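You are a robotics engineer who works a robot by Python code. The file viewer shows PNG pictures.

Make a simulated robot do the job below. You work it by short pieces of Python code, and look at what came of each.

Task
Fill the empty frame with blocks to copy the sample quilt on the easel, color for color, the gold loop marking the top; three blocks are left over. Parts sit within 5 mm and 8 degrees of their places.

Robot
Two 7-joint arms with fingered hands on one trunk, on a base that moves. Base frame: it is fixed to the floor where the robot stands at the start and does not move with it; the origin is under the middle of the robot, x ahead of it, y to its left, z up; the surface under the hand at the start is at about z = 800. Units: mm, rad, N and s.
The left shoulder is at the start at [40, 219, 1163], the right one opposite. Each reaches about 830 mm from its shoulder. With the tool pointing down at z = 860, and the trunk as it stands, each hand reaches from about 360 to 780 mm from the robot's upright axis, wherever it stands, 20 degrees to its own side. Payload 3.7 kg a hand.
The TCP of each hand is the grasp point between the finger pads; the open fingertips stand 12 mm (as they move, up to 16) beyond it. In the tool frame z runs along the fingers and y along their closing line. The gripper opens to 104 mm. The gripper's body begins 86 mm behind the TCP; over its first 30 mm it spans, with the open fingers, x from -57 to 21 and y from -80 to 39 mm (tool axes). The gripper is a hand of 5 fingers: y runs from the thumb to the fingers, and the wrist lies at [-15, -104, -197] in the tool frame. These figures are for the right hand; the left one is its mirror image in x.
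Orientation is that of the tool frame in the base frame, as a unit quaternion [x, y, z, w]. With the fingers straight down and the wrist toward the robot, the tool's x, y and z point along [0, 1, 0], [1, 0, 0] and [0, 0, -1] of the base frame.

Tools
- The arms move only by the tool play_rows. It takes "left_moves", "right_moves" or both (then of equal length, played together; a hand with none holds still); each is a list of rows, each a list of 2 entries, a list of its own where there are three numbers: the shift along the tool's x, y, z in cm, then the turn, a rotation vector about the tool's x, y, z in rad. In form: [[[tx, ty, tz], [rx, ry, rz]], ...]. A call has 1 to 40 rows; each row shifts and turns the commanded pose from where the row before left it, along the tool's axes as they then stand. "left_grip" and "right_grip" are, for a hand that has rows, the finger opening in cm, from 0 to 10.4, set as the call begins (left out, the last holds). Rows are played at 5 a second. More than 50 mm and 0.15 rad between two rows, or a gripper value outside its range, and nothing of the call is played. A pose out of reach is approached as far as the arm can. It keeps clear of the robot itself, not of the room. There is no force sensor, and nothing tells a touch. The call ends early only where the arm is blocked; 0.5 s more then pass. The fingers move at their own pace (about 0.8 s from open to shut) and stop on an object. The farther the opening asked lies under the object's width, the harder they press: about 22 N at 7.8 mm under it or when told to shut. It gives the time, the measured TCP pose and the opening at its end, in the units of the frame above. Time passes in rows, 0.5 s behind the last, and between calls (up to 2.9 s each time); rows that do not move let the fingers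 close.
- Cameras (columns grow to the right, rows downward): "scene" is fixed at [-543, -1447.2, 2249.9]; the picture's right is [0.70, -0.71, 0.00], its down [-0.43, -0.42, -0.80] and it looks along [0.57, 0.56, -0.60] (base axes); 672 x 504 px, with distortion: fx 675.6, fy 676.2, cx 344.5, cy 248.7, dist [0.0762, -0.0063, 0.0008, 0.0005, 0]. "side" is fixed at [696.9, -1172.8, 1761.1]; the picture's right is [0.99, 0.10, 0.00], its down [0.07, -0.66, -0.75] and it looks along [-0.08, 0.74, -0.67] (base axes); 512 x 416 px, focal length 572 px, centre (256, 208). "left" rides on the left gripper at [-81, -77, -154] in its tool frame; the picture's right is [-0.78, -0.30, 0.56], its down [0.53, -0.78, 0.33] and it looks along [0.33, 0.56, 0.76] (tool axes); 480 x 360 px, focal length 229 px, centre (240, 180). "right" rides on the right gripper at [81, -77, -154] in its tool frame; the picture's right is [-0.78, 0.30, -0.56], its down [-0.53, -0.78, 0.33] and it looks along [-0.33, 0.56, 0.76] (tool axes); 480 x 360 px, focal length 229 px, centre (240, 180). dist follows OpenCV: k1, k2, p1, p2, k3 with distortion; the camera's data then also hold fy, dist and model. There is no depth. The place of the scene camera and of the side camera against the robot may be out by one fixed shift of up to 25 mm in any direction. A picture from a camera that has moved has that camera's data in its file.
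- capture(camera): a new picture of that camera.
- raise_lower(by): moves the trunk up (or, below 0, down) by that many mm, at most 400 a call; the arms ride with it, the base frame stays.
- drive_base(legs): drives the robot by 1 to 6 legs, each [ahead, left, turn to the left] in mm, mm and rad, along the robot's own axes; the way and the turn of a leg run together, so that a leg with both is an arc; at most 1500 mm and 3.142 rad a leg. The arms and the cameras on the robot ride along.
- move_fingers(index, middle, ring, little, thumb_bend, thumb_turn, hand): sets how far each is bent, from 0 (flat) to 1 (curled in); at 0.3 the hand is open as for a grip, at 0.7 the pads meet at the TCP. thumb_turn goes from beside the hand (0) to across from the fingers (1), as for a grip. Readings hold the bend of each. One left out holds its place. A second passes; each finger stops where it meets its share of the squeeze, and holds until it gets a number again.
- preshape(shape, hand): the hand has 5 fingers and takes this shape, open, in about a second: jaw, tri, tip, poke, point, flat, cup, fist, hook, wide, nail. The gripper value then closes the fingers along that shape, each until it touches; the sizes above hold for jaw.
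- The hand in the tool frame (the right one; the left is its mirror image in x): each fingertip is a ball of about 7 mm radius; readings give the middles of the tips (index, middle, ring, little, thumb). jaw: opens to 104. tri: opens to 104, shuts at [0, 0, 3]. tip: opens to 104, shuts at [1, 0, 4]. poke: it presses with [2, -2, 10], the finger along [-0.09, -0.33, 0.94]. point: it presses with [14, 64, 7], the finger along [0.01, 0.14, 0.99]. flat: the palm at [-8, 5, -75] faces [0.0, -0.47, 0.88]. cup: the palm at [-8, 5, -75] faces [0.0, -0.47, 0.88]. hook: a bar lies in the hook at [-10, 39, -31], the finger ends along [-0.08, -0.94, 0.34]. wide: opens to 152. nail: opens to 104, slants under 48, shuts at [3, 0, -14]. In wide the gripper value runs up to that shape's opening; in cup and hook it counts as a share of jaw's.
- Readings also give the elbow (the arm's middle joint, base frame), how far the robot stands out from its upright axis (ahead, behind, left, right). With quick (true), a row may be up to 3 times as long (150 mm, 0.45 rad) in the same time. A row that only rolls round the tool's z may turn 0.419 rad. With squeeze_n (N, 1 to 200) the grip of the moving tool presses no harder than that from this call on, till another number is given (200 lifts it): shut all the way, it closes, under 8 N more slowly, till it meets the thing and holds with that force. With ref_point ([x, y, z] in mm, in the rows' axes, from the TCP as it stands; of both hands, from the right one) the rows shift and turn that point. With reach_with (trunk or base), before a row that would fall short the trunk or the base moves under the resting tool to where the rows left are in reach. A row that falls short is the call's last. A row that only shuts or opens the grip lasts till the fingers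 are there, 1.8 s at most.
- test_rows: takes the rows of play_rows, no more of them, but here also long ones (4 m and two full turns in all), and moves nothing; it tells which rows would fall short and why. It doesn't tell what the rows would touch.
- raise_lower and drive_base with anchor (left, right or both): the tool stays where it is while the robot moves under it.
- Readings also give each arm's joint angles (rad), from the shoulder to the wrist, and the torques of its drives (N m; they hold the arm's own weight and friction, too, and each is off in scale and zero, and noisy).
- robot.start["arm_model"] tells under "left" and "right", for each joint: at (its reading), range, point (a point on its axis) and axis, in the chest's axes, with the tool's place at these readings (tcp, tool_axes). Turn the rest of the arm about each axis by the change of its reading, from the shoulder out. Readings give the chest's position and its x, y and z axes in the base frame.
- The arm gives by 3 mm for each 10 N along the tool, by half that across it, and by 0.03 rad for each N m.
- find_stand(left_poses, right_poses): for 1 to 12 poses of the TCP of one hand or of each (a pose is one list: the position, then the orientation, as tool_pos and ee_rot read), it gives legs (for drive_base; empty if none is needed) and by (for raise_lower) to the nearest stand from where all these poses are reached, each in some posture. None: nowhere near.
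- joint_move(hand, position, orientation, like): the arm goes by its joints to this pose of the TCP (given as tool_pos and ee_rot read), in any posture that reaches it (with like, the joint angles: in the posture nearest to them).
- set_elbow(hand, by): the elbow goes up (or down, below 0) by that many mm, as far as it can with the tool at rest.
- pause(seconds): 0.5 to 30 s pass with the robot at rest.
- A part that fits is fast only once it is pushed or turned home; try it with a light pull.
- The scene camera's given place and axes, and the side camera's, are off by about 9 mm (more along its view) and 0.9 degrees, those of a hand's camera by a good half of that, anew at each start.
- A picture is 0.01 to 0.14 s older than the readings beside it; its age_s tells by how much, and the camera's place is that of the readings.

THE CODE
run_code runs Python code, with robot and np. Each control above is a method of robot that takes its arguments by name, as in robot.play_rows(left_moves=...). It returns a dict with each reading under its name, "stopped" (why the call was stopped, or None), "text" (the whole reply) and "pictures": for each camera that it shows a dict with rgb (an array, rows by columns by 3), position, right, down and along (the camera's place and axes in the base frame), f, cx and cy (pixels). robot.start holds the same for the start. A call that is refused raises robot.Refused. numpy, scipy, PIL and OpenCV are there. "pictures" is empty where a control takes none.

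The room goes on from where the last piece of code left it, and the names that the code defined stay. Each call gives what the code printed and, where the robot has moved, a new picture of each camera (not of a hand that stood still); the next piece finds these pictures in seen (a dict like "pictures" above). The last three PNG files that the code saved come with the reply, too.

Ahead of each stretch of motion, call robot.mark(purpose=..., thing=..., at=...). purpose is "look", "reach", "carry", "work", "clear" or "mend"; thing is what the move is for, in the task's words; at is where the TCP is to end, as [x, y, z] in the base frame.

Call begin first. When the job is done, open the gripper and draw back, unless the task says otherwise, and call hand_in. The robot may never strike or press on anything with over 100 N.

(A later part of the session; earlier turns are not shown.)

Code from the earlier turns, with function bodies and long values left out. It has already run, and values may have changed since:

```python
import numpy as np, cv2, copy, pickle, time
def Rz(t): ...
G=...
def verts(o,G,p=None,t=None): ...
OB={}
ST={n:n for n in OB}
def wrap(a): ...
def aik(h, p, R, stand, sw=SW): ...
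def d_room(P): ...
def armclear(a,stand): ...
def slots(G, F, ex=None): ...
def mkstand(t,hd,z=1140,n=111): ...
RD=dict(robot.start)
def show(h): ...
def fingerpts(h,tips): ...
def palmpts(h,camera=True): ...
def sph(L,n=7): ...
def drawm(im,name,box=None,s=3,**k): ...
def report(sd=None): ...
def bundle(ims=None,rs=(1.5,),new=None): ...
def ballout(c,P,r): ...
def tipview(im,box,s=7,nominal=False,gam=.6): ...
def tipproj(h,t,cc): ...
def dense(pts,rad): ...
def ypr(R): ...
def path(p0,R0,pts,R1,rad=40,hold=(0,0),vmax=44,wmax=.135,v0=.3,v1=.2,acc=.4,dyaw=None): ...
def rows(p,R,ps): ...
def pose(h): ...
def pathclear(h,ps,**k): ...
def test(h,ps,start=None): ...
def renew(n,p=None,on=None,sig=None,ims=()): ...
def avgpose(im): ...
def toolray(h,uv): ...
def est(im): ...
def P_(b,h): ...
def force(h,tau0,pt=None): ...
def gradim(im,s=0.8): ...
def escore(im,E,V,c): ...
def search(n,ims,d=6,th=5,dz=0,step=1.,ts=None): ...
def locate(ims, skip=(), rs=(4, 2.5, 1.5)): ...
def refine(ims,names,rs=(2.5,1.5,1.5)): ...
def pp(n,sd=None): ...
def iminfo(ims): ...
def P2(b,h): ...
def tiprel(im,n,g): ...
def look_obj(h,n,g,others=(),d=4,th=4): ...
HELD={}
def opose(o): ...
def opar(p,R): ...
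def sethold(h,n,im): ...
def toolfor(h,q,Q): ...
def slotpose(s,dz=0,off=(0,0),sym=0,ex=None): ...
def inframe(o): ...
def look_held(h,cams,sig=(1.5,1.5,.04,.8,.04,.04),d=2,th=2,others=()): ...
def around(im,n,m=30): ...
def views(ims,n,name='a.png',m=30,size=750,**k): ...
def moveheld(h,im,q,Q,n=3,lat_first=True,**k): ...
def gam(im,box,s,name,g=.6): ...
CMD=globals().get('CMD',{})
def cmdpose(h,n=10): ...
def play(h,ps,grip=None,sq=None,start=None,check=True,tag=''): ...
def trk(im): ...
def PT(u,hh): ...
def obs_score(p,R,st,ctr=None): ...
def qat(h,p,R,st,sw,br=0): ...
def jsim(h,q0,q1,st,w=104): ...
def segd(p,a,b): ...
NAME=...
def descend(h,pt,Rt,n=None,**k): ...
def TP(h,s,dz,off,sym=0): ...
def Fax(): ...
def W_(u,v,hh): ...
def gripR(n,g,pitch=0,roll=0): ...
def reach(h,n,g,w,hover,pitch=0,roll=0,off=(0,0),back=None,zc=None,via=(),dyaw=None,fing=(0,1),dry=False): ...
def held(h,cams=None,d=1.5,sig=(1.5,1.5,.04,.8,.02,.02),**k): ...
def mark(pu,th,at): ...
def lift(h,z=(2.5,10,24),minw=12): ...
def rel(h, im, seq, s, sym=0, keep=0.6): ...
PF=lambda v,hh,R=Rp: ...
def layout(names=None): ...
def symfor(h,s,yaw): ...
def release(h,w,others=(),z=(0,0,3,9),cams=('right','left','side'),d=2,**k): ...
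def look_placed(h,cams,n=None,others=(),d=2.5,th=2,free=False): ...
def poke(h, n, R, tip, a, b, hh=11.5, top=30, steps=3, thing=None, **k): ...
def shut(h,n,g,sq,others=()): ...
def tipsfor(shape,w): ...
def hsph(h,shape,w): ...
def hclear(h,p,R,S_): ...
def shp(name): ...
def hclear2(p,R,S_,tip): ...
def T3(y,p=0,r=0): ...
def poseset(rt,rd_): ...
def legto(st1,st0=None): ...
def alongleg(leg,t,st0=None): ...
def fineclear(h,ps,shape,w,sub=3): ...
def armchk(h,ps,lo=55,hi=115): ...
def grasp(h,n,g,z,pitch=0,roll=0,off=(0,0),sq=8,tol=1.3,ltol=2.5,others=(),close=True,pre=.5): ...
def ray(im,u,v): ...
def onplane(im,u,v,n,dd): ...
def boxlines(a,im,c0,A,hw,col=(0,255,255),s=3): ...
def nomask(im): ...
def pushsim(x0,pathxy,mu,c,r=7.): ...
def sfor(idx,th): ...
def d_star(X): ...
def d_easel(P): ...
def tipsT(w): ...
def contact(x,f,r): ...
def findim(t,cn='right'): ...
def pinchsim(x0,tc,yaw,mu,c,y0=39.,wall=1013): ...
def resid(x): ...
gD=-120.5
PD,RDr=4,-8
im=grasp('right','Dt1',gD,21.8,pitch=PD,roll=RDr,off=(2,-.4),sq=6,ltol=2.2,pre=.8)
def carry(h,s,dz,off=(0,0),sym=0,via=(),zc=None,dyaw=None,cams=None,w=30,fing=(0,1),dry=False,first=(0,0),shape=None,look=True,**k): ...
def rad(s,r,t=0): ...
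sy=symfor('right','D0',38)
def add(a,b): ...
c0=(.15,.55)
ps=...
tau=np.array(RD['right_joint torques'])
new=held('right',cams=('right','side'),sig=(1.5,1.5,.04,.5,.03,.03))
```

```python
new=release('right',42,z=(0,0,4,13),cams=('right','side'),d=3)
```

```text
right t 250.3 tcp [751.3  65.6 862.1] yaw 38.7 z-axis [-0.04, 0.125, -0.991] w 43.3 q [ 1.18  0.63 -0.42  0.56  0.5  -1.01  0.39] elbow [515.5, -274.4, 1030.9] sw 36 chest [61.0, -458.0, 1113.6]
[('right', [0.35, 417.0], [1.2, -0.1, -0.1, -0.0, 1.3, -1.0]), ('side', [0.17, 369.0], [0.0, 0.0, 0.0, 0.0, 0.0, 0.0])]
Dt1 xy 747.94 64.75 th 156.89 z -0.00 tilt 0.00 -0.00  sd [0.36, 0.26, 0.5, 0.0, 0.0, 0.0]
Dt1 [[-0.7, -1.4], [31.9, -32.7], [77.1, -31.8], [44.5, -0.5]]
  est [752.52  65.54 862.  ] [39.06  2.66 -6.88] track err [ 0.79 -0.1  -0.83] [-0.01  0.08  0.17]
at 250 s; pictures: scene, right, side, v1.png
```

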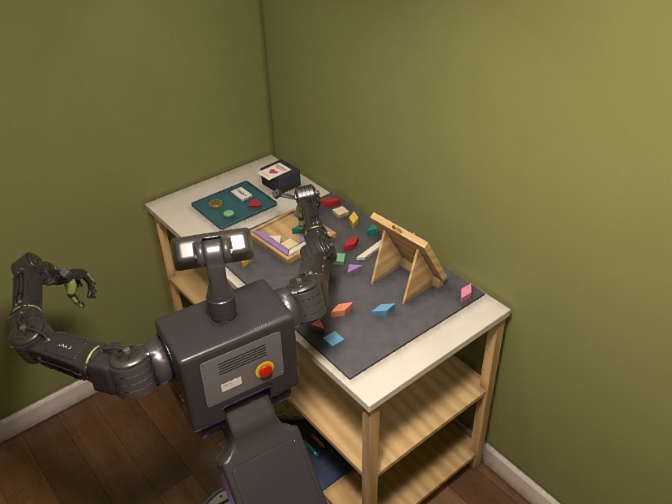

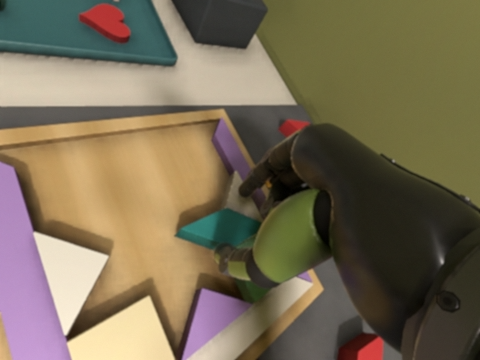

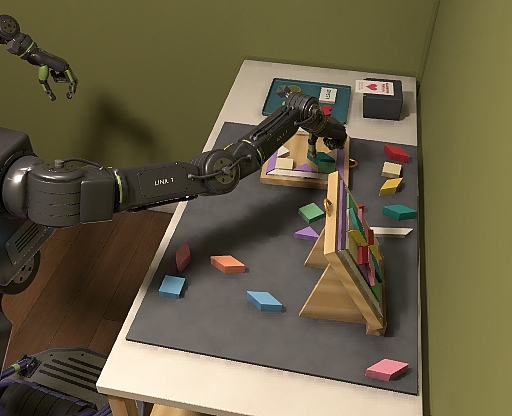

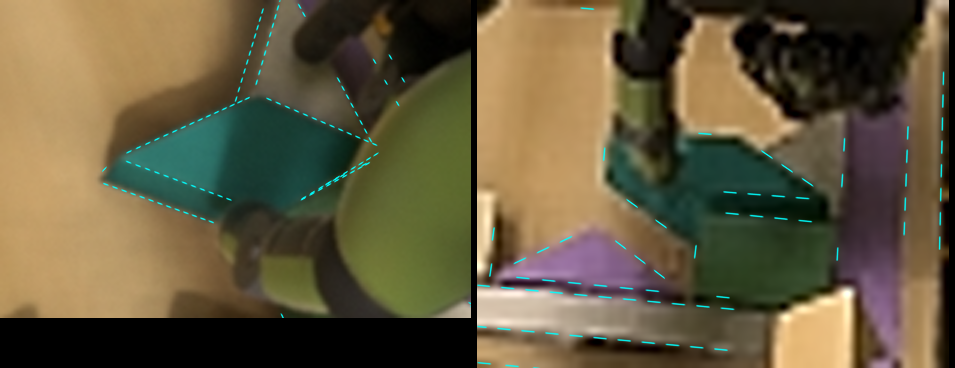

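```python
SLs=slots(G,OB[ST['F']]['p']); P2=lambda n,z=826:np.r_[OB[ST[n]]['p'][:2],z]; S2=lambda s,z=848:np.r_[SLs[s][1][:2],z]
TH=lambda n:np.degrees(OB[ST[n]]['p'][2])
def okpose(p,R,st,lo=50,hi=110):
    a=aik('right',p,R,st)
    if a is None: return 700,-99,-1
    cl=armclear(a,st); kk=(np.degrees(a['sw'])>=lo)&(np.degrees(a['sw'])<=hi); m=np.where(a['q'][0][:,5]<0,a['m'][0],a['m'][1])
    return a['d'],cl[kk].min(),m[kk].max()
SH=hsph('right','tip',46); SQ=hsph('right','tri',60)
jobs={'Bw2':[(-86,'Bleft',-91.7)],'Sg2':[(TH('Sg2')+k,'Sbl',y) for k in(90,180) for y in(-1.7,88.3,-91.7)],'Sc2':[(TH('Sc2')+k,'Stl',y) for k in(180,270) for y in(-1.7,88.3,-91.7)],
 'Tp2':[(TH('Tp2')-90,'Tleft',-91.7+180),(TH('Tp2')+90,'Tleft',-91.7)],
 'Dr1':[(65.5,s,y) for s in('D2','D6') for y in(-52,128)],'Dr2':[(22.8,s,y) for s in('D2','D6') for y in(-52,128)],
 'Dy1':[(k,'D3',y) for k in(97,-83) for y in(83,-97)]+[(k,'D7',y) for k in(-24,156) for y in(-42,)],'Dy2':[(k,'D3',y) for k in(102,-78) for y in(83,-97)]+[(-19,'D7',-42)],
 'Dt2':[(54.6,'D4',38)],'Dp1':[(k,'D5',-7) for k in(147,-33)]}
def evalstand(st,verbose=True):
    for n,js in jobs.items():
        out=[]
        for y1,s,y2 in js:
            best=None
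            for ro in (0,6,-6,12,-12,18,24):
                for pi in (0,4):
                    a=okpose(P2(n),T3(y1,pi,ro),st); b=okpose(S2(s),T3(y2,pi,ro),st); hc=min(hclear('right',P2(n),T3(y1,pi,ro),SH if n[0]=='D' else SQ)[:2])
                    if max(a[0],b[0])<596 and min(a[1],b[1])>8 and min(a[2],b[2])>.15 and hc>8: best='%d>%s %d r%d p%d d%d/%d c%d/%d m%.1f/%.1f h%d'%(np.degrees(wrap(np.radians(y1))),s,y2,ro,pi,a[0],b[0],a[1],b[1],a[2],b[2],hc); break
                if best: break
            if best: out.append(best)
        print(' ',n,' | '.join(out))
for t,hd in((-60,72),(-20,72),(20,72),(-20,55)):
    print(t,hd); evalstand(mkstand(t,hd,1160,n=109))
```

```text
-60 72
  Bw2 
  Sg2 -52>Sbl -1 r0 p0 d362/346 c52/58 m0.5/0.5 h106 | -52>Sbl 88 r0 p0 d362/390 c52/67 m0.5/0.8 h106 | 37>Sbl -1 r0 p0 d378/346 c55/58 m0.4/0.5 h59 | 37>Sbl 88 r0 p0 d378/390 c55/67 m0.4/0.8 h59
  Sc2 -12>Stl -1 r0 p0 d558/427 c119/76 m1.0/0.7 h32 | -12>Stl 88 r0 p0 d558/492 c119/92 m1.0/0.9 h32 | -12>Stl -91 r0 p0 d558/567 c119/129 m1.0/0.2 h32 | 77>Stl -1 r12 p0 d591/452 c78/83 m1.1/0.5 h45 | 77>Stl 88 r12 p0 d591/454 c78/84 m1.1/0.9 h45
  Tp2 -97>Tleft 88 r0 p0 d425/445 c66/81 m0.3/0.9 h31
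  Dr1 65>D2 -52 r12 p0 d461/425 c8/75 m0.5/0.2 h18 | 65>D2 128 r12 p0 d461/433 c8/77 m0.5/0.6 h18 | 65>D6 -52 r12 p0 d461/500 c8/100 m0.5/0.2 h18 | 65>D6 128 r12 p0 d461/482 c8/91 m0.5/0.8 h18
  Dr2 22>D2 -52 r0 p0 d590/385 c116/66 m1.3/0.2 h26 | 22>D2 128 r0 p0 d590/467 c116/85 m1.3/0.6 h26 | 22>D6 -52 r0 p0 d590/460 c116/86 m1.3/0.3 h26 | 22>D6 128 r0 p0 d590/519 c116/97 m1.3/0.8 h26
  Dy1 96>D3 83 r0 p0 d271/374 c41/64 m0.6/0.6 h286 | 96>D3 -97 r-12 p0 d308/432 c42/74 m0.6/0.2 h266 | -83>D3 83 r0 p0 d365/374 c53/64 m0.3/0.6 h394 | -83>D3 -97 r-12 p0 d348/432 c47/74 m0.3/0.2 h398 | -24>D7 -42 r18 p0 d335/505 c46/100 m0.2/0.2 h404 | 155>D7 -42 r0 p0 d360/445 c52/81 m0.7/0.4 h289
  Dy2 102>D3 83 r24 p0 d587/306 c46/48 m0.9/0.6 h66 | -78>D3 83 r-12 p0 d582/413 c125/69 m0.6/0.6 h41 | -78>D3 -97 r-12 p0 d582/432 c125/74 m0.6/0.2 h41 | -18>D7 -42 r0 p0 d536/445 c92/81 m1.0/0.4 h34
  Dt2 54>D4 38 r18 p0 d548/319 c8/52 m0.7/0.7 h22
  Dp1 
-20 72
  Bw2 
  Sg2 -52>Sbl -1 r0 p0 d356/317 c51/53 m0.4/0.5 h106 | -52>Sbl 88 r0 p0 d356/374 c51/64 m0.4/0.7 h106 | -52>Sbl -91 r-12 p0 d330/434 c44/75 m0.3/0.2 h99 | 37>Sbl -1 r0 p0 d388/317 c57/53 m0.3/0.5 h59 | 37>Sbl 88 r0 p0 d388/374 c57/64 m0.3/0.7 h59 | 37>Sbl -91 r-12 p0 d424/434 c27/75 m0.3/0.2 h26
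  Sc2 -12>Stl -1 r0 p0 d543/404 c111/70 m1.1/0.8 h32 | -12>Stl 88 r0 p0 d543/478 c111/92 m1.1/0.8 h32 | -12>Stl -91 r0 p0 d543/540 c111/120 m1.1/0.2 h32 | 77>Stl -1 r12 p0 d584/426 c78/75 m1.1/0.5 h45 | 77>Stl 88 r12 p0 d584/440 c78/79 m1.1/0.8 h45
  Tp2 -97>Tleft 88 r0 p0 d423/429 c65/77 m0.3/0.8 h31
  Dr1 65>D2 -52 r12 p0 d467/400 c11/69 m0.4/0.2 h18 | 65>D2 128 r12 p0 d467/426 c11/76 m0.4/0.6 h18 | 65>D6 -52 r12 p0 d467/472 c11/90 m0.4/0.2 h18 | 65>D6 128 r12 p0 d467/469 c11/89 m0.4/0.7 h18
  Dr2 22>D2 -52 r0 p0 d575/360 c116/61 m1.3/0.3 h26 | 22>D2 128 r0 p0 d575/459 c116/86 m1.3/0.6 h26 | 22>D6 -52 r0 p0 d575/432 c116/78 m1.3/0.3 h26 | 22>D6 128 r0 p0 d575/505 c116/103 m1.3/0.7 h26
  Dy1 96>D3 83 r0 p0 d256/365 c41/62 m0.5/0.5 h286 | 96>D3 -97 r-12 p0 d294/405 c41/67 m0.5/0.2 h266 | -83>D3 83 r0 p0 d331/365 c47/62 m0.3/0.5 h394 | -83>D3 -97 r-12 p0 d314/405 c43/67 m0.3/0.2 h398 | -24>D7 -42 r18 p0 d300/478 c42/90 m0.2/0.2 h404 | 155>D7 -42 r0 p0 d339/419 c48/74 m0.6/0.3 h289
  Dy2 102>D3 83 r24 p0 d586/295 c58/47 m0.8/0.5 h66 | -78>D3 83 r-6 p0 d585/385 c106/65 m0.5/0.6 h23 | -78>D3 -97 r-12 p0 d567/405 c122/67 m0.6/0.2 h41 | -18>D7 -42 r0 p0 d526/419 c101/74 m0.8/0.3 h34
  Dt2 54>D4 38 r6 p0 d585/302 c14/51 m0.7/0.7 h9
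  Dp1 
20 72
  Bw2 
  Sg2 -52>Sbl -1 r0 p0 d354/292 c51/50 m0.3/0.5 h106 | -52>Sbl 88 r0 p0 d354/362 c51/61 m0.3/0.6 h106 | -52>Sbl -91 r-12 p0 d332/403 c45/67 m0.4/0.2 h99 | 37>Sbl -1 r0 p0 d401/292 c59/50 m0.3/0.5 h59 | 37>Sbl 88 r0 p0 d401/362 c59/61 m0.3/0.6 h59 | 37>Sbl -91 r-12 p0 d439/403 c27/67 m0.3/0.2 h26
  Sc2 -12>Stl -1 r0 p0 d531/383 c104/65 m0.9/0.8 h32 | -12>Stl 88 r0 p0 d531/468 c104/89 m0.9/0.7 h32 | -12>Stl -91 r0 p0 d531/515 c104/107 m0.9/0.2 h32 | 77>Stl -1 r12 p0 d579/402 c78/69 m1.0/0.6 h45 | 77>Stl 88 r12 p0 d579/429 c78/76 m1.0/0.7 h45
  Tp2 -97>Tleft 88 r0 p0 d425/417 c66/74 m0.3/0.7 h31
  Dr1 65>D2 -52 r12 p0 d476/377 c15/64 m0.4/0.2 h18 | 65>D2 128 r12 p0 d476/423 c15/75 m0.4/0.5 h18 | 65>D6 -52 r12 p0 d476/446 c15/81 m0.4/0.2 h18 | 65>D6 128 r12 p0 d476/459 c15/85 m0.4/0.6 h18
  Dr2 22>D2 -52 r0 p0 d562/339 c116/57 m1.2/0.3 h26 | 22>D2 128 r0 p0 d562/453 c116/84 m1.2/0.6 h26 | 22>D6 -52 r0 p0 d562/406 c116/71 m1.2/0.2 h26 | 22>D6 128 r0 p0 d562/494 c116/98 m1.2/0.6 h26
  Dy1 96>D3 83 r0 p0 d246/361 c41/61 m0.4/0.5 h286 | -83>D3 83 r0 p0 d299/361 c43/61 m0.3/0.5 h394 | -24>D7 -42 r24 p0 d288/474 c39/86 m0.2/0.2 h408 | 155>D7 -42 r0 p0 d323/396 c46/68 m0.5/0.4 h289
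  Dy2 102>D3 83 r24 p0 d588/290 c70/46 m0.8/0.4 h66 | -78>D3 83 r0 p4 d594/363 c91/58 m0.5/0.4 h9 | -18>D7 -42 r0 p0 d518/396 c98/68 m0.7/0.4 h34
  Dt2 54>D4 38 r6 p0 d591/287 c25/50 m0.6/0.6 h9
  Dp1 
-20 55
  Bw2 
  Sg2 -52>Sbl -1 r0 p0 d379/371 c55/63 m0.5/0.5 h106 | -52>Sbl 88 r0 p0 d379/412 c55/72 m0.5/1.2 h106 | 37>Sbl -1 r0 p0 d385/371 c57/63 m0.6/0.5 h59 | 37>Sbl 88 r0 p0 d385/412 c57/72 m0.6/1.2 h59
  Sc2 -12>Stl -1 r0 p0 d579/451 c126/83 m1.0/0.7 h32 | -12>Stl 88 r0 p0 d579/512 c126/99 m1.0/1.1 h32 | -12>Stl -91 r0 p0 d579/592 c126/95 m1.0/0.2 h32 | 77>Stl -1 r18 p0 d591/491 c98/95 m1.2/0.5 h51 | 77>Stl 88 r18 p0 d591/458 c98/83 m1.2/1.3 h51
  Tp2 -97>Tleft 88 r0 p0 d439/466 c70/88 m0.3/1.2 h31
  Dr1 65>D2 -52 r18 p0 d453/470 c22/87 m0.8/0.2 h30 | 65>D2 128 r18 p0 d453/434 c22/76 m0.8/0.9 h30 | 65>D6 -52 r18 p0 d453/546 c22/101 m0.8/0.2 h30 | 65>D6 128 r18 p0 d453/485 c22/92 m0.8/1.0 h30
  Dr2 
  Dy1 96>D3 83 r0 p0 d291/392 c43/68 m1.1/0.9 h286 | -83>D3 83 r0 p0 d390/392 c58/68 m0.3/0.9 h394 | -24>D7 -42 r12 p0 d339/509 c48/104 m0.2/0.3 h400 | 155>D7 -42 r0 p0 d383/469 c56/89 m0.9/0.4 h289
  Dy2 -18>D7 -42 r0 p0 d555/469 c101/89 m1.0/0.4 h34
  Dt2 54>D4 38 r18 p0 d560/343 c8/56 m1.3/0.7 h22
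  Dp1
at 250 s; pictures: none, as the robot has not moved
```

```python
def swinfo(p,R,st):
    a=aik('right',p,R,st)
    if a is None: return 'far/near'
    cl=armclear(a,st); m=np.where(a['q'][0][:,5]<0,a['m'][0],a['m'][1]); q=np.where((a['q'][0][:,5]<0)[:,None],a['q'][0],a['q'][1]); ok=(cl>8)&(m>.12); sw=np.degrees(a['sw']).round().astype(int); ok&=(sw>0)
    if not ok.any(): i=np.argmin(abs(sw-84)); return 'd%d none; at84 c%d q%s'%(a['d'],cl[i],q[i].round(1))
    i=np.where(ok)[0]; j=i[np.argmin(abs(sw[i]-84))]; return 'd%d sw %d..%d q%s'%(a['d'],sw[i[0]],sw[i[-1]],q[j].round(1))
S36=hsph('right','tri',36)
for t,hd in((-100,65),(-60,72),(-20,72),(-60,60),(-20,60)):
    st=mkstand(t,hd,1160,n=109); print(t,hd)
    for nm,p,R in(('Bw2 -86',P2('Bw2'),T3(-86)),('Bw2 94',P2('Bw2'),T3(94)),('Bleft -92',S2('Bleft'),T3(-91.7)),('Bleft 88',S2('Bleft'),T3(88.3)),('Dp1 147',P2('Dp1'),T3(147)),('Dp1 -33',P2('Dp1'),T3(-33)),('D5 -7',S2('D5'),T3(-7)),('D1 -7',S2('D1'),T3(-7,4,8)),('Tleft -92',S2('Tleft'),T3(-91.7)),('Dr2',P2('Dr2'),T3(22.8)),('D6 -52',S2('D6'),T3(-52)),('D2 -52',S2('D2'),T3(-52))):
        print('   ',nm,swinfo(p,R,st),round(min(hclear('right',p,R,S36)[:2])))
```

```text
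-100 65
    Bw2 -86 d566 sw 6..126 q[ 0.5  1.3 -0.5  0.9  0.8 -1.8  2.1] 27
    Bw2 94 far/near -29
    Bleft -92 d604 sw 114..138 q[ 1.5  0.5 -2.   0.4  1.6 -1.9  2.7] 219
    Bleft 88 d490 sw 6..162 q[ 0.8  1.2 -0.9  1.4  1.6 -0.9 -0.4] 255
    Dp1 147 d333 sw 150..168 q[ 0.9  2.4 -2.2  2.1  2.3 -0.9 -2.5] 155
    Dp1 -33 far/near 225
    D5 -7 d418 sw 48..144 q[ 0.9  1.1 -1.1  1.8  0.7 -1.7  1.9] 286
    D1 -7 d400 sw 60..156 q[ 0.6  1.2 -0.8  1.8  0.6 -1.7  1.7] 250
    Tleft -92 d587 sw 108..132 q[ 1.5  0.6 -1.9  0.7  1.6 -1.9  2.8] 217
    Dr2 far/near 27
    D6 -52 d512 sw 90..126 q[ 1.3  0.9 -1.5  1.3  1.  -1.9  2.4] 259
    D2 -52 d433 sw 96..150 q[ 1.3  1.2 -1.6  1.7  1.1 -1.9  2.6] 275
-60 72
    Bw2 -86 d550 sw 6..174 q[-0.5  1.3  0.5  1.   0.8 -1.7  2.1] 27
    Bw2 94 far/near -29
    Bleft -92 d550 none; at84 c136 q[ 1.2  0.9 -1.2  1.   1.2 -2.1  2.9] 219
    Bleft 88 d453 sw 18..174 q[-0.3  1.3  0.2  1.6  1.5 -0.9 -0.4] 255
    Dp1 147 d370 none; at84 c27 q[-1.3  0.   1.3  2.   1.6 -1.9 -2.3] 155
    Dp1 -33 far/near 225
    D5 -7 d368 sw 54..156 q[ 0.1  1.3 -0.3  2.   0.6 -1.7  1.8] 286
    D1 -7 d357 sw 42..168 q[-0.5  1.2  0.3  2.   0.5 -1.7  1.6] 250
    Tleft -92 d534 none; at84 c143 q[ 1.1  1.  -1.2  1.1  1.2 -2.1  2.9] 217
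    Dr2 d590 sw 6..138 q[ 0.9  1.2 -0.9  0.7  1.2 -0.8  0.4] 27
    D6 -52 d460 sw 96..156 q[ 1.2  1.2 -1.5  1.6  1.1 -1.8  2.5] 259
    D2 -52 d385 sw 96..162 q[ 0.4  1.5 -0.7  1.9  1.  -1.9  2.6] 275
-20 72
    Bw2 -86 d546 sw 6..174 q[-0.7  1.2  0.7  1.1  0.8 -1.7  2. ] 27
    Bw2 94 far/near -29
    Bleft -92 d520 none; at84 c147 q[ 1.   1.1 -1.1  1.2  1.2 -2.1  3. ] 219
    Bleft 88 d436 sw 24..174 q[-0.6  1.2  0.5  1.7  1.6 -0.9 -0.4] 255
    Dp1 147 d397 none; at84 c24 q[-1.3  0.   1.4  1.9  1.6 -2.  -2.5] 155
    Dp1 -33 d255 none; at84 c-86 q[-1.1 -0.7  1.4  2.4  0.7 -0.9  0.5] 225
    D5 -7 d342 sw 54..162 q[-0.4  1.3  0.1  2.1  0.6 -1.7  1.8] 286
    D1 -7 d336 sw 42..174 q[-0.8  1.2  0.6  2.1  0.5 -1.7  1.6] 250
    Tleft -92 d505 none; at84 c153 q[ 1.   1.1 -1.1  1.3  1.2 -2.1  3. ] 217
    Dr2 d575 sw 6..132 q[ 0.6  1.3 -0.6  0.8  1.1 -0.8  0.4] 27
    D6 -52 d432 sw 96..162 q[ 1.   1.4 -1.3  1.7  1.  -1.8  2.5] 259
    D2 -52 d360 sw 96..168 q[-0.7  1.4  0.3  2.   1.  -1.9  2.6] 275
-60 60
    Bw2 -86 d565 sw 6..126 q[ 0.6  1.2 -0.7  0.9  0.8 -1.7  2.1] 27
    Bw2 94 far/near -29
    Bleft -92 d589 sw 108..138 q[ 1.5  0.5 -1.9  0.7  1.6 -1.9  2.8] 219
    Bleft 88 d482 sw 6..162 q[ 0.8  1.2 -0.9  1.5  1.6 -0.9 -0.4] 255
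    Dp1 147 d347 sw 144..162 q[ 1.   2.4 -2.1  2.1  2.3 -1.  -2.5] 155
    Dp1 -33 far/near 225
    D5 -7 d404 sw 48..144 q[ 0.9  1.1 -1.2  1.8  0.7 -1.7  1.8] 286
    D1 -7 d389 sw 36..150 q[ 0.6  1.2 -0.8  1.9  0.6 -1.7  1.7] 250
    Tleft -92 d573 sw 108..132 q[ 1.5  0.6 -1.9  0.8  1.6 -1.9  2.8] 217
    Dr2 far/near 27
    D6 -52 d498 sw 90..126 q[ 1.3  0.9 -1.5  1.4  1.  -1.9  2.4] 259
    D2 -52 d420 sw 96..144 q[ 1.3  1.2 -1.6  1.8  1.1 -1.9  2.6] 275
-20 60
    Bw2 -86 d557 sw 6..126 q[ 0.3  1.3 -0.4  1.   0.8 -1.7  2.1] 27
    Bw2 94 far/near -29
    Bleft -92 d558 sw 126..132 q[ 1.7  0.6 -2.3  1.   1.9 -1.7  2.9] 219
    Bleft 88 d461 sw 6..162 q[ 0.5  1.3 -0.7  1.6  1.6 -0.9 -0.4] 255
    Dp1 147 d371 sw 150..162 q[ 1.   2.4 -2.2  2.   2.3 -1.  -2.7] 155
    Dp1 -33 far/near 225
    D5 -7 d376 sw 54..150 q[ 0.7  1.2 -1.   1.9  0.6 -1.7  1.8] 286
    D1 -7 d365 sw 36..156 q[ 0.2  1.3 -0.5  2.   0.5 -1.7  1.6] 250
    Tleft -92 d543 none; at84 c123 q[ 1.2  0.8 -1.3  1.1  1.2 -2.1  2.9] 217
    Dr2 d598 sw 6..138 q[ 1.1  0.9 -1.2  0.5  1.2 -0.8  0.3] 27
    D6 -52 d469 sw 96..120 q[ 1.3  1.  -1.6  1.5  1.1 -1.8  2.5] 259
    D2 -52 d393 sw 96..150 q[ 1.2  1.3 -1.5  1.9  1.  -1.9  2.6] 275
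at 250 s; pictures: none, as the robot has not moved
```

```python
def sw2(p,R,st,mm=.15):
    a=aik('right',p,R,st)
    if a is None or a['d']>600: return '--'
    cl=armclear(a,st); m=np.where(a['q'][0][:,5]<0,a['m'][0],a['m'][1]); sw=np.degrees(a['sw']).round().astype(int); ok=(cl>10)&(m>mm)&(sw>0)
    if not ok.any(): return 'xx'
    i=np.where(ok)[0]; return '%d:%d-%d'%(a['d'],sw[i[0]],sw[i[-1]])
PS=(('D1',S2('D1'),T3(-7,4,8)),('Bw2',P2('Bw2'),T3(-86)),('Bl',S2('Bleft'),T3(-91.7)),('Blpk',S2('Bleft',835),T3(-91.7,-12)),('Sc2',P2('Sc2'),T3(-12)),('Stl',S2('Stl'),T3(-1.7)),('Sg2',P2('Sg2'),T3(38)),('Sbl',S2('Sbl'),T3(-1.7)),('Tp2',P2('Tp2'),T3(-97.5)),('Tl',S2('Tleft'),T3(88)),
 ('Dr2',P2('Dr2'),T3(22.8)),('D2',S2('D2'),T3(-52)),('D2b',S2('D2'),T3(128)),('Dy2',P2('Dy2'),T3(-78)),('Dy2b',P2('Dy2'),T3(102,0,24)),('D3',S2('D3'),T3(83)),('Dt2',P2('Dt2'),T3(54.6,0,16)),('D4',S2('D4'),T3(38,0,16)))
for t in(40,90,140,190):
  for hd in(50,60,70):
    st=mkstand(t,hd,1160,n=109); print(t,hd,' '.join(nm+' '+sw2(p,R,st) for nm,p,R in PS))
```

```text
40 50 D1 363:42-150 Bw2 567:6-126 Bl xx Blpk xx Sc2 568:6-132 Stl 431:24-120 Sg2 399:36-174 Sbl 345:60-114 Tp2 442:96-174 Tl 454:18-156 Dr2 -- D2 388:96-144 D2b 481:42-174 Dy2 -- Dy2b -- D3 388:36-168 Dt2 573:6-126 D4 323:42-144
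40 60 D1 335:42-162 Bw2 551:6-168 Bl xx Blpk xx Sc2 544:6-126 Stl 401:36-156 Sg2 398:36-174 Sbl 312:60-150 Tp2 430:96-174 Tl 430:30-174 Dr2 576:6-132 D2 357:102-156 D2b 463:48-174 Dy2 -- Dy2b 593:6-108 D3 369:36-174 Dt2 564:6-174 D4 294:42-162
40 70 D1 315:42-174 Bw2 545:6-174 Bl xx Blpk 457:162-162 Sc2 528:6-174 Stl 378:36-168 Sg2 406:36-174 Sbl 285:60-156 Tp2 427:90-174 Tl 413:30-174 Dr2 559:6-120 D2 333:96-144 D2b 453:54-174 Dy2 589:6-132 Dy2b 589:6-168 D3 361:42-174 Dt2 564:6-174 D4 273:48-174
90 50 D1 340:42-156 Bw2 563:6-126 Bl xx Blpk xx Sc2 552:6-126 Stl 405:30-150 Sg2 414:36-174 Sbl 313:54-144 Tp2 442:90-174 Tl 437:24-162 Dr2 584:6-132 D2 360:96-150 D2b 473:48-174 Dy2 -- Dy2b -- D3 380:36-174 Dt2 578:6-126 D4 298:42-156
90 60 D1 317:42-168 Bw2 551:6-174 Bl xx Blpk xx Sc2 531:6-120 Stl 378:36-162 Sg2 416:36-174 Sbl 283:54-156 Tp2 434:90-174 Tl 417:30-174 Dr2 562:6-126 D2 333:96-150 D2b 458:54-174 Dy2 592:6-132 Dy2b 597:6-108 D3 366:36-174 Dt2 572:6-174 D4 274:48-168
90 70 D1 302:42-174 Bw2 548:6-174 Bl xx Blpk 428:162-168 Sc2 518:6-174 Stl 358:42-168 Sg2 429:30-174 Sbl 260:48-156 Tp2 436:96-174 Tl 404:36-174 Dr2 548:6-174 D2 313:96-144 D2b 453:60-132 Dy2 578:6-126 Dy2b 597:6-174 D3 363:36-174 Dt2 575:6-174 D4 258:48-174
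140 50 D1 324:42-162 Bw2 565:6-126 Bl xx Blpk xx Sc2 540:6-126 Stl 383:36-156 Sg2 433:30-174 Sbl 286:42-150 Tp2 449:84-174 Tl 426:30-174 Dr2 571:6-132 D2 338:96-156 D2b 470:54-132 Dy2 -- Dy2b -- D3 379:36-174 Dt2 587:6-120 D4 281:48-162
140 60 D1 305:42-174 Bw2 556:6-174 Bl xx Blpk xx Sc2 522:6-174 Stl 359:42-168 Sg2 440:30-174 Sbl 260:48-156 Tp2 445:84-174 Tl 409:30-174 Dr2 552:6-120 D2 314:96-150 D2b 459:60-132 Dy2 582:6-132 Dy2b -- D3 370:36-174 Dt2 584:6-174 D4 261:48-174
140 70 D1 296:42-174 Bw2 556:6-174 Bl 423:168-168 Blpk 403:168-174 Sc2 512:6-174 Stl 344:42-168 Sg2 456:24-174 Sbl 242:48-162 Tp2 450:108-174 Tl 401:36-174 Dr2 542:6-174 D2 299:90-150 D2b 458:60-132 Dy2 571:6-162 Dy2b -- D3 372:36-174 Dt2 591:6-120 D4 253:42-174
190 50 D1 315:42-174 Bw2 570:6-126 Bl xx Blpk xx Sc2 532:6-120 Stl 367:36-162 Sg2 457:24-174 Sbl 266:48-162 Tp2 460:78-174 Tl 420:30-174 Dr2 562:6-126 D2 322:90-156 D2b 473:60-132 Dy2 592:6-132 Dy2b -- D3 384:36-174 Dt2 -- D4 271:42-174
190 60 D1 302:42-174 Bw2 565:6-174 Bl xx Blpk 403:162-162 Sc2 517:6-174 Stl 348:42-168 Sg2 468:18-174 Sbl 245:48-162 Tp2 460:72-174 Tl 408:30-174 Dr2 547:6-168 D2 303:90-150 D2b 466:66-132 Dy2 576:6-126 Dy2b -- D3 381:36-174 Dt2 -- D4 258:42-174
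190 70 D1 299:42-174 Bw2 569:6-174 Bl 398:174-174 Blpk 383:168-174 Sc2 511:6-174 Stl 337:42-168 Sg2 487:6-156 Sbl 235:42-162 Tp2 470:18-174 Tl 405:30-174 Dr2 540:6-174 D2 294:96-156 D2b 468:66-132 Dy2 568:6-174 Dy2b -- D3 387:36-174 Dt2 -- D4 257:24-174
at 250 s; pictures: none, as the robot has not moved
```

```python
def mg(p,R,st):
    a=aik('right',p,R,st)
    if a is None or a['d']>602: return '   --    '
    cl=armclear(a,st); neg=a['q'][0][:,5]<0; m=np.where(neg,a['m'][0],a['m'][1]); m2=np.where(neg,a['m'][1],a['m'][0]); sw=np.degrees(a['sw']).round().astype(int); k=(cl>10)&(sw>30)&(sw<=150)
    if not k.any(): return '  xx '
    i=np.where(k)[0][m[k].argmax()]; return '%d:%.2f@%d/%.2f'%(a['d'],m[i],sw[i],m2[k].max())
for z in(1160,1225):
  for t,hd in((-60,72),(0,72),(60,72),(0,50),(100,50),(200,50),(100,20),(200,20),(300,20),(200,0),(300,0)):
    st=mkstand(t,hd,z,n=109); print(z,t,hd,' Bw2',mg(P2('Bw2'),T3(-86),st),' Bl',mg(S2('Bleft',842),T3(-91.7),st),' Bl hi',mg(S2('Bleft',870),T3(-91.7),st),' r-6',mg(S2('Bleft',842),T3(-91.7,0,-6),st),mg(P2('Bw2'),T3(-86,0,-6),st),' r-6p-3',mg(S2('Bleft',842),T3(-91.7,-3,-6),st))
```

```text
1160 -60 72  Bw2 550:0.71@138/0.71  Bl 551:0.11@132/0.26  Bl hi 546:0.09@126/0.22  r-6 538:-0.02@132/0.29 531:0.60@120/0.80  r-6p-3 529:-0.02@84/0.34
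1160 0 72  Bw2 545:0.80@150/0.82  Bl 507:0.03@150/0.26  Bl hi 501:0.12@150/0.21  r-6 493:-0.03@150/0.26 526:0.66@126/0.78  r-6p-3 485:-0.04@150/0.31
1160 60 72  Bw2 546:0.77@150/0.77  Bl 467:0.06@150/0.27  Bl hi 460:0.08@150/0.31  r-6 452:-0.09@114/0.25 527:0.71@144/0.72  r-6p-3 444:-0.09@114/0.27
1160 0 50  Bw2 572:0.51@114/0.51  Bl 580:0.23@126/0.27  Bl hi 575:0.22@126/0.23  r-6 567:0.10@138/0.31 553:0.55@114/0.55  r-6p-3 558:0.09@138/0.32
1160 100 50  Bw2 563:0.59@114/0.59  Bl 508:0.07@132/0.32  Bl hi 502:0.08@132/0.28  r-6 494:-0.04@90/0.33 544:0.64@114/0.64  r-6p-3 485:-0.03@84/0.32
1160 200 50  Bw2 572:0.74@120/0.74  Bl 447:0.08@150/0.29  Bl hi 440:0.11@150/0.25  r-6 431:-0.04@90/0.30 554:0.70@126/0.70  r-6p-3 424:-0.04@90/0.31
1160 100 20  Bw2    --      Bl    --      Bl hi    --      r-6    --        --      r-6p-3 596:0.30@120/0.30
1160 200 20  Bw2    --      Bl 555:0.31@126/0.32  Bl hi 549:0.31@126/0.32  r-6 539:0.18@108/0.34    --      r-6p-3 531:0.18@102/0.39
1160 300 20  Bw2    --      Bl 502:0.25@114/0.37  Bl hi 496:0.26@126/0.33  r-6 484:0.16@102/0.36    --      r-6p-3 478:0.17@102/0.37
1160 200 0  Bw2    --      Bl    --      Bl hi    --      r-6    --        --      r-6p-3    --    
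1160 300 0  Bw2    --      Bl 577:0.35@120/0.35  Bl hi 571:0.35@126/0.35  r-6 559:0.40@120/0.40    --      r-6p-3 553:0.39@120/0.43
1225 -60 72  Bw2 570:0.73@132/0.73  Bl 569:0.14@132/0.37  Bl hi 560:0.12@132/0.32  r-6 557:0.04@84/0.37 552:0.62@114/0.79  r-6p-3 547:0.04@78/0.42
1225 0 72  Bw2 565:0.52@96/0.52  Bl 526:0.04@90/0.39  Bl hi 517:0.02@132/0.36  r-6 513:-0.02@78/0.41 547:0.61@144/0.93  r-6p-3 504:-0.02@78/0.40
1225 60 72  Bw2 566:0.49@78/0.40  Bl 488:0.02@84/0.37  Bl hi 478:0.04@150/0.32  r-6 474:-0.05@78/0.37 548:0.49@72/0.35  r-6p-3 465:-0.03@78/0.42
1225 0 50  Bw2 591:0.64@120/0.64  Bl 597:0.30@126/0.33  Bl hi 589:0.26@126/0.31  r-6 585:0.16@90/0.35 573:0.68@120/0.69  r-6p-3 575:0.14@84/0.40
1225 100 50  Bw2 583:0.73@120/0.73  Bl 527:0.10@90/0.40  Bl hi 518:0.07@132/0.36  r-6 514:0.02@84/0.39 565:0.77@120/0.78  r-6p-3 505:0.03@78/0.40
1225 200 50  Bw2 591:0.87@126/0.87  Bl 469:0.08@90/0.37  Bl hi 459:0.04@90/0.34  r-6 454:0.02@84/0.38 574:0.93@126/0.94  r-6p-3 447:0.02@84/0.43
1225 100 20  Bw2    --      Bl    --      Bl hi    --      r-6    --        --      r-6p-3    --    
1225 200 20  Bw2    --      Bl 572:0.34@114/0.39  Bl hi 564:0.32@120/0.35  r-6 557:0.23@96/0.40    --      r-6p-3 550:0.22@90/0.42
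1225 300 20  Bw2    --      Bl 521:0.27@108/0.39  Bl hi 512:0.26@108/0.38  r-6 505:0.19@96/0.41    --      r-6p-3 498:0.20@90/0.46
1225 200 0  Bw2    --      Bl    --      Bl hi    --      r-6    --        --      r-6p-3    --    
1225 300 0  Bw2    --      Bl 594:0.32@102/0.32  Bl hi 585:0.33@114/0.33  r-6 577:0.38@108/0.38    --      r-6p-3 571:0.42@108/0.42
at 250 s; pictures: none, as the robot has not moved
```

```python
def best_sw(p,R,st,lo=42,hi=132):
    a=aik('right',p,R,st)
    if a is None: return 700,-1,0,0
    cl=armclear(a,st); m=np.where(a['q'][0][:,5]<0,a['m'][0],a['m'][1]); sw=np.degrees(a['sw']).round(); k=(cl>12)&(sw>=lo)&(sw<=hi)
    if not k.any(): return a['d'],-1,0,0
    ok=k&(m>.14); return a['d'],m[k].max(),(sw[ok].min() if ok.any() else 0),(sw[ok].max() if ok.any() else 0)
JB={'Bw2':([(-86,'Bleft',-91.7)],(0,4,-4,7),(0,3)),'Sc2':([(-12,'Stl',-1.7)],(0,5),(0,4)),'Sg2':([(38,'Sbl',-1.7),(-52,'Sbl',-1.7)],(0,),(0,)),'Tp2':([(-97.5,'Tleft',88)],(0,-6,6),(0,)),
 'Dr2':([(22.8,'D2',-52),(22.8,'D6',-52),(22.8,'D2',128),(22.8,'D6',128)],(0,8,-8),(0,4,7)),'Dr1':([(65.5,'D2',-52),(65.5,'D6',-52),(65.5,'D2',128),(65.5,'D6',128)],(0,10,16),(0,4)),
 'Dy2':([(-78,'D3',83),(-19,'D7',-42),(102,'D3',83)],(0,-8,-16,30),(0,4)),'Dy1':([(97,'D3',83),(97,'D7',83),(-24,'D7',-42)],(0,10),(0,)),'Dt2':([(54.6,'D4',38)],(12,20,28,34),(0,4)),'Dp1':([(-33,'D5',-7),(147,'D5',-7)],(0,-8,8),(0,))}
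def evalstand(st):
    for n,(js,ros,pis) in JB.items():
        out=[]
        for y1,s,y2 in js:
            best=None
            for ro in ros:
                for pi in pis:
                    a=best_sw(P2(n,824 if n[0]!='D' else 831),T3(y1,pi,ro),st); b=best_sw(S2(s),T3(y2,pi,ro),st)
                    if max(a[0],b[0])<600 and min(a[1],b[1])>.15: best='%d>%s %d r%d p%d d%d/%d m%.2f/%.2f sw%d-%d/%d-%d'%(y1,s,y2,ro,pi,a[0],b[0],a[1],b[1],a[2],a[3],b[2],b[3]); break
                if best: break
            if best: out.append(best)
        print('  ',n,' | '.join(out))
for t,hd in((110,42),(160,35),(110,35),(200,30)):
    print(t,hd); evalstand(mkstand(t,hd,1160,n=110))
```

```text
110 42
   Bw2 -86>Bleft -91 r4 p0 d590/538 m0.57/0.21 sw42-132/108-132
   Sc2 -12>Stl -1 r0 p0 d567/420 m1.05/0.73 sw42-132/42-120
   Sg2 38>Sbl -1 r0 p0 d424/327 m0.71/0.55 sw42-132/42-114 | -52>Sbl -1 r0 p0 d385/327 m0.72/0.55 sw42-132/42-114
   Tp2 -97>Tleft 88 r0 p0 d456/452 m0.43/1.11 sw90-132/42-114
   Dr2 22>D2 -52 r0 p0 d597/375 m1.17/0.34 sw42-132/96-114 | 22>D6 -52 r0 p0 d597/443 m1.17/0.41 sw42-132/90-126 | 22>D2 128 r0 p0 d597/487 m1.17/0.71 sw42-132/48-114 | 22>D6 128 r0 p0 d597/530 m1.17/0.67 sw42-132/42-126
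   Dr1 65>D2 -52 r10 p0 d507/407 m0.88/0.32 sw42-126/102-120 | 65>D6 -52 r10 p0 d507/476 m0.88/0.34 sw42-126/102-126 | 65>D2 128 r10 p0 d507/461 m0.88/0.80 sw42-126/42-126 | 65>D6 128 r10 p0 d507/500 m0.88/0.79 sw42-126/42-120
   Dy2 -78>D3 83 r-16 p0 d578/448 m0.67/0.90 sw42-132/42-126 | -19>D7 -42 r0 p0 d551/433 m1.00/0.45 sw42-126/78-120
   Dy1 97>D3 83 r0 p0 d275/394 m0.90/0.91 sw48-132/42-132 | 97>D7 83 r0 p0 d275/474 m0.90/1.05 sw48-132/42-114 | -24>D7 -42 r10 p0 d266/465 m0.18/0.42 sw108-108/90-126
   Dt2 54>D4 38 r12 p4 d599/307 m1.06/0.91 sw42-114/48-132
   Dp1 147>D5 -7 r0 p0 d430/354 m0.28/0.59 sw108-132/42-114
160 35
   Bw2 -86>Bleft -91 r0 p0 d592/521 m0.65/0.16 sw42-132/126-132
   Sc2 -12>Stl -1 r0 p0 d575/420 m1.07/0.78 sw42-132/42-120
   Sg2 38>Sbl -1 r0 p0 d447/323 m0.78/0.60 sw42-132/42-114 | -52>Sbl -1 r0 p0 d400/323 m0.65/0.60 sw42-132/42-114
   Tp2 -97>Tleft 88 r0 p0 d473/460 m0.40/1.05 sw84-132/42-120
   Dr2 22>D2 -52 r0 p4 d593/374 m1.14/0.30 sw42-132/96-114 | 22>D6 -52 r0 p4 d593/439 m1.14/0.38 sw42-132/96-126 | 22>D2 128 r0 p4 d593/510 m1.14/0.61 sw42-132/54-120 | 22>D6 128 r0 p4 d593/547 m1.14/0.59 sw42-132/42-120
   Dr1 65>D2 -52 r10 p0 d528/406 m1.03/0.33 sw42-114/96-120 | 65>D6 -52 r10 p0 d528/471 m1.03/0.36 sw42-114/96-126 | 65>D2 128 r10 p0 d528/475 m1.03/0.74 sw42-114/42-126 | 65>D6 128 r10 p0 d528/510 m1.03/0.77 sw42-114/42-120
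   Dy2 -78>D3 83 r-16 p0 d585/462 m0.72/0.85 sw42-132/42-114 | -19>D7 -42 r0 p0 d562/432 m1.06/0.48 sw42-132/78-120
   Dy1 97>D3 83 r0 p0 d284/407 m0.97/1.11 sw42-132/42-132 | 97>D7 83 r0 p0 d284/485 m0.97/1.01 sw42-132/42-114 | -24>D7 -42 r10 p0 d252/462 m0.21/0.43 sw108-120/90-126
   Dt2 54>D4 38 r20 p0 d596/312 m1.17/0.79 sw42-120/42-132
   Dp1 -33>D5 -7 r0 p0 d305/353 m0.37/0.64 sw42-66/42-114 | 147>D5 -7 r0 p0 d460/353 m0.30/0.64 sw102-132/42-114
110 35
   Bw2 -86>Bleft -91 r0 p0 d594/554 m0.60/0.21 sw42-132/108-132
   Sc2 -12>Stl -1 r0 p0 d589/444 m1.07/0.75 sw42-132/42-120
   Sg2 38>Sbl -1 r0 p0 d432/352 m0.84/0.58 sw42-132/42-120 | -52>Sbl -1 r0 p0 d402/352 m0.55/0.58 sw42-132/42-120
   Tp2 -97>Tleft 88 r0 p0 d470/473 m0.35/1.08 sw90-114/42-120
   Dr2 22>D2 -52 r8 p7 d596/424 m1.00/0.27 sw42-132/108-126 | 22>D6 -52 r8 p7 d596/495 m1.00/0.35 sw42-132/102-132 | 22>D2 128 r8 p7 d596/502 m1.00/0.66 sw42-132/42-120 | 22>D6 128 r8 p7 d596/542 m1.00/0.68 sw42-132/42-114
   Dr1 65>D2 -52 r10 p0 d518/431 m1.11/0.35 sw42-84/102-120 | 65>D6 -52 r10 p0 d518/501 m1.11/0.37 sw42-84/96-132 | 65>D2 128 r10 p0 d518/478 m1.11/0.80 sw42-84/42-114 | 65>D6 128 r10 p0 d518/521 m1.11/0.77 sw42-84/42-120
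   Dy2 -78>D3 83 r-16 p0 d599/466 m0.71/0.91 sw42-132/42-114 | -19>D7 -42 r0 p0 d571/458 m1.02/0.47 sw42-132/78-126
   Dy1 97>D3 83 r0 p0 d294/411 m1.22/1.17 sw48-132/42-132 | 97>D7 83 r0 p0 d294/493 m1.22/1.05 sw48-132/42-120 | -24>D7 -42 r10 p0 d289/489 m0.22/0.44 sw108-126/90-126
   Dt2 54>D4 38 r20 p0 d590/334 m1.21/0.73 sw42-126/42-114
   Dp1 -33>D5 -7 r0 p0 d265/379 m0.24/0.61 sw60-66/42-120 | 147>D5 -7 r0 p0 d426/379 m0.39/0.61 sw96-132/42-120
200 30
   Bw2 
   Sc2 -12>Stl -1 r0 p0 d581/422 m1.11/0.82 sw42-132/42-120
   Sg2 38>Sbl -1 r0 p0 d468/321 m0.79/0.63 sw42-132/42-114 | -52>Sbl -1 r0 p0 d414/321 m0.66/0.63 sw42-132/42-114
   Tp2 -97>Tleft 88 r0 p0 d488/467 m0.43/1.02 sw78-132/42-120
   Dr2 22>D2 -52 r0 p7 d593/373 m1.11/0.31 sw42-132/96-120 | 22>D6 -52 r0 p7 d593/435 m1.11/0.36 sw42-132/96-126 | 22>D2 128 r0 p7 d593/531 m1.11/0.51 sw42-132/60-120 | 22>D6 128 r0 p7 d593/562 m1.11/0.53 sw42-132/48-120
   Dr1 65>D2 -52 r10 p0 d547/407 m0.97/0.34 sw42-120/96-120 | 65>D6 -52 r10 p0 d547/468 m0.97/0.38 sw42-120/96-126 | 65>D2 128 r10 p0 d547/488 m0.97/0.69 sw42-120/48-114 | 65>D6 128 r10 p0 d547/518 m0.97/0.73 sw42-120/42-120
   Dy2 -78>D3 83 r-16 p0 d592/474 m0.75/0.80 sw42-132/42-114 | -19>D7 -42 r0 p0 d572/431 m1.07/0.52 sw42-132/66-120
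   Dy1 97>D3 83 r0 p0 d294/419 m0.97/1.05 sw42-132/42-126 | 97>D7 83 r0 p0 d294/495 m0.97/0.98 sw42-132/42-120 | -24>D7 -42 r10 p0 d241/461 m0.22/0.43 sw108-114/84-126
   Dt2 54>D4 38 r28 p0 d591/309 m1.26/0.70 sw42-120/48-114
   Dp1 -33>D5 -7 r0 p0 d331/353 m0.49/0.66 sw42-66/42-114 | 147>D5 -7 r0 p0 d487/353 m0.24/0.66 sw102-126/42-114
at 250 s; pictures: none, as the robot has not moved
```

```python
def reach(h,n,g,w,hover,pitch=0,roll=0,off=(0,0),back=None,zc=None,via=(),dyaw=None,shape='tip',dry=False,minc=5,fin=None,others=()):
    o=OB[ST[n]]['p']; R=gripR(n,g,pitch,roll); c=np.r_[o[:2],G['zt']]+Rz(o[2]+np.radians(g))@np.r_[off,0]; p0,R0=CMD[h]
    zc=zc or max(G['zt']+75,p0[2]+28 if p0[2]<870 else 0)
    pts=([p0+np.array(back)] if back is not None else [])
    q=pts[-1] if pts else p0
    pts+=([np.r_[q[:2],zc]] if q[2]<zc-5 else [])+[np.r_[v[:2],v[2] if len(v)>2 else zc] for v in via]+[np.r_[c[:2]+(fin if fin is not None else 0),zc],c+[0,0,hover]]
    ps=path(p0,R0,pts,R,rad=([3] if back is not None else [])+([22] if q[2]<zc-5 else [])+[55]*len(via)+[28],hold=(min(30,max(0,zc-p0[2])),12),v0=.15,v1=.12,acc=.35,dyaw=dyaw)
    cl=fineclear(h,ps+[(c+[0,0,15],R)],shape,w); print('rows',len(ps),'clear',cl); armchk(h,ps+[(c+[0,0,15],R)],42,110)
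    if dry: print(test(h,ps)[:400]); return ps
    assert cl[0].min()>minc
    mark('reach',NAME[n[:2]],c+[0,0,20 if n[0]=='D' else 14]); play(h,ps,grip=w); show(h); print(RD[h+'_fingertips'])
    k0=ST[n]; im=look_obj(h,n,g,others,d=2,th=2); print('  moved',((OB[ST[n]]['p']-OB[k0]['p'])[:3]*[1,1,57.3]).round(2)); trk(im); return im
kw=dict(pitch=4,roll=8,off=(2,-1.5),via=[(634,-230,892),(634,-535,898),(750,-606,888)],fin=np.array([-22,-16]),zc=886)
ps=reach('right','Dp2',60.5,46,42,dry=True,**kw)
im=reach('right','Dp2',60.5,46,42,**kw); views([im],'Dp2','v1.png',m=50)
```

```text
rows 24 clear (array([25.4, 26.8]), array([24.67, 23.67]))
[(600, 112), (587, 115), (553, 93), (513, 73), (474, 54), (437, 39), (400, 27), (365, 17), (336, 9), (315, 5), (305, 3), (301, 3), (304, 5), (312, 12), (328, 23), (358, 34), (401, 44), (446, 55), (490, 68), (528, 84), (564, 99), (589, 70), (598, 60), (601, 58), (605, 58)]
every row is in reach
right fingertips at the last pose, as now bent (base frame): [[895.0, -533.0, 850.0], [887.0, -568.0, 900.0], [900.0, -576.0, 910.0], [911.0, -580.0, 918.0], [879.0, -590.0, 848.0]]
rows 24 clear (array([25.4, 26.8]), array([24.67, 23.67]))
[(600, 112), (587, 115), (553, 93), (513, 73), (474, 54), (437, 39), (400, 27), (365, 17), (336, 9), (315, 5), (305, 3), (301, 3), (304, 5), (312, 12), (328, 23), (358, 34), (401, 44), (446, 55), (490, 68), (528, 84), (564, 99), (589, 70), (598, 60), (601, 58), (605, 58)]
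right t 256.3 tcp [ 887.1 -560.3  849.6] yaw 75.4 z-axis [0.149, 0.031, -0.988] w 43.3 q [-0.74  1.16  1.53  0.52  1.47 -1.45 -1.52] elbow [558.5, -613.2, 1034.2] sw 42 chest [61.5, -461.2, 1114.5]
[[0.3, 30.0, 3.9], [-10.0, -3.8, -47.2], [-24.5, -7.7, -55.2], [-37.0, -7.9, -62.0], [0.0, -31.4, 2.7]]
[('right', [0.15, 51.0], [0.1, -0.1, -0.3, -0.1, -0.0, -0.2])]
Dp2 xy 885.31 -562.67 th 14.72 z -0.00 tilt -0.00 0.00  sd [1.52, 1.12, 0.56, 0.0, 0.0, 0.0]
est [ 887.23 -560.41  849.29] [75.01  3.91  7.78] tips (along pinch, left, up) [[32.9, -1.3, 38.1], [-4.3, -4.8, 87.7], [-28.5, -1.8, 35.1]]
  moved [0.57 0.47 0.37]
  est [ 887.23 -560.41  849.29] [75.01  3.91  7.78] track err [ 0.52  1.2  -2.07] [-0.03  0.23  0.15]
at 256 s; pictures: scene, right, side, v1.png
```

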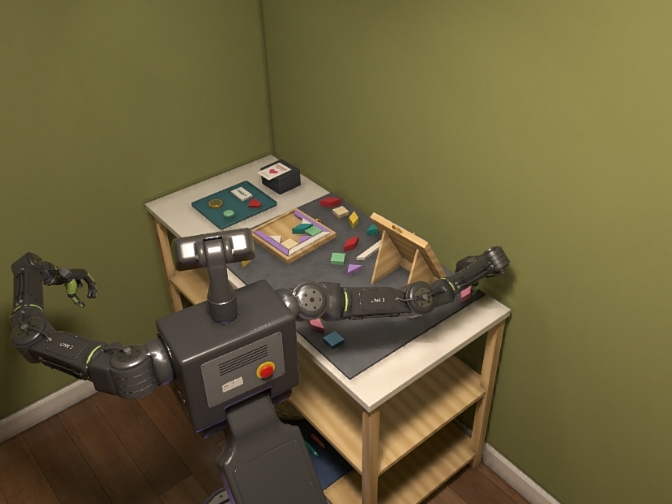

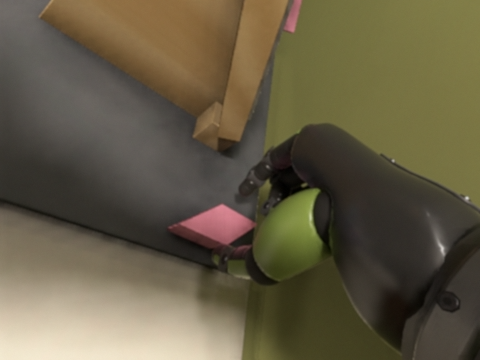

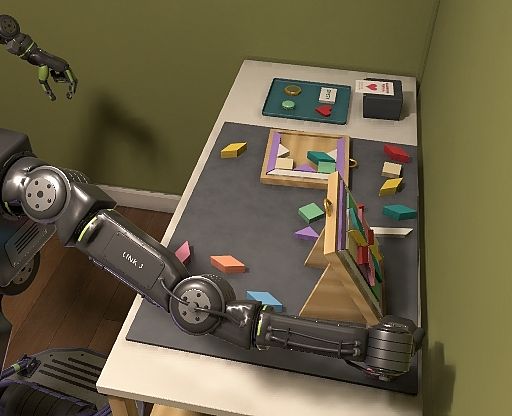

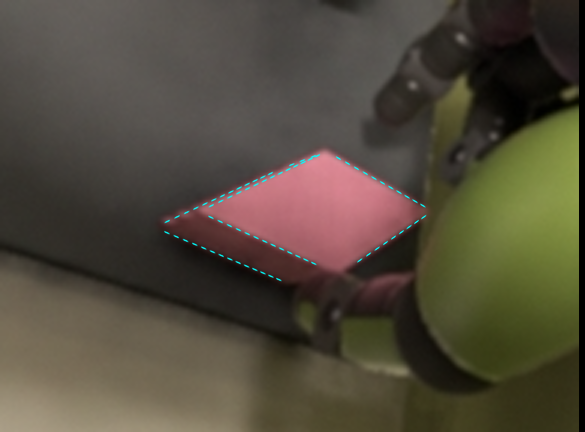

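```python
im=grasp('right','Dp2',60.5,21.3,pitch=4,roll=9,off=(2,-1.3),sq=6,ltol=1.8,pre=.8)
views([im],'Dp2','v1.png',m=50)
```

```text
[('right', [0.15, 46.0], [-0.0, -0.0, -0.2, -0.0, 0.0, -0.0])]
Dp2 xy 885.95 -562.33 th 14.51 z -0.00 tilt -0.00 0.00  sd [1.62, 1.17, 0.68, 0.0, 0.0, 0.0]
est [ 886.8  -560.8   830.83] [75.17  4.14  8.76] tips (along pinch, left, up) [[31.9, -0.3, 19.7], [-5.5, -3.2, 69.2], [-29.4, -1.3, 16.6]]
  est [ 886.8  -560.8   830.83] [75.17  4.14  8.76] track err [ 0.14  1.22 -1.49] [ 0.19  0.2  -0.02]
  force [ 1.77  2.17 -3.34]
right t 258.7 tcp [ 886.5 -560.7  830.7] yaw 75.8 z-axis [0.165, 0.031, -0.986] w 25.5 q [-0.68  1.14  1.48  0.52  1.47 -1.41 -1.57] elbow [554.3, -612.0, 1025.3] sw 42 chest [61.4, -461.2, 1114.5]
[[0.5, 19.3, 4.4], [-7.8, -4.0, -53.2], [-25.2, -6.9, -60.3], [-36.1, -7.4, -66.3], [-0.2, -22.1, 2.2]]
[('right', [0.12, 37.0], [-0.0, -0.0, -0.2, -0.1, 0.0, -0.0])]
Dp2 xy 886.09 -559.94 th 13.74 z -0.00 tilt 0.00 0.00  sd [1.77, 1.2, 0.86, 0.0, 0.0, 0.0]
est [ 886.5  -560.72  830.51] [75.21  4.13  8.79] tips (along pinch, left, up) [[18.9, -0.2, 18.1], [-8.5, -0.4, 74.5], [-22.5, -1.7, 17.4]]
  in hand [ 3.82 -0.85 20.8 ]
at 259 s; pictures: scene, right, side, v1.png
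```

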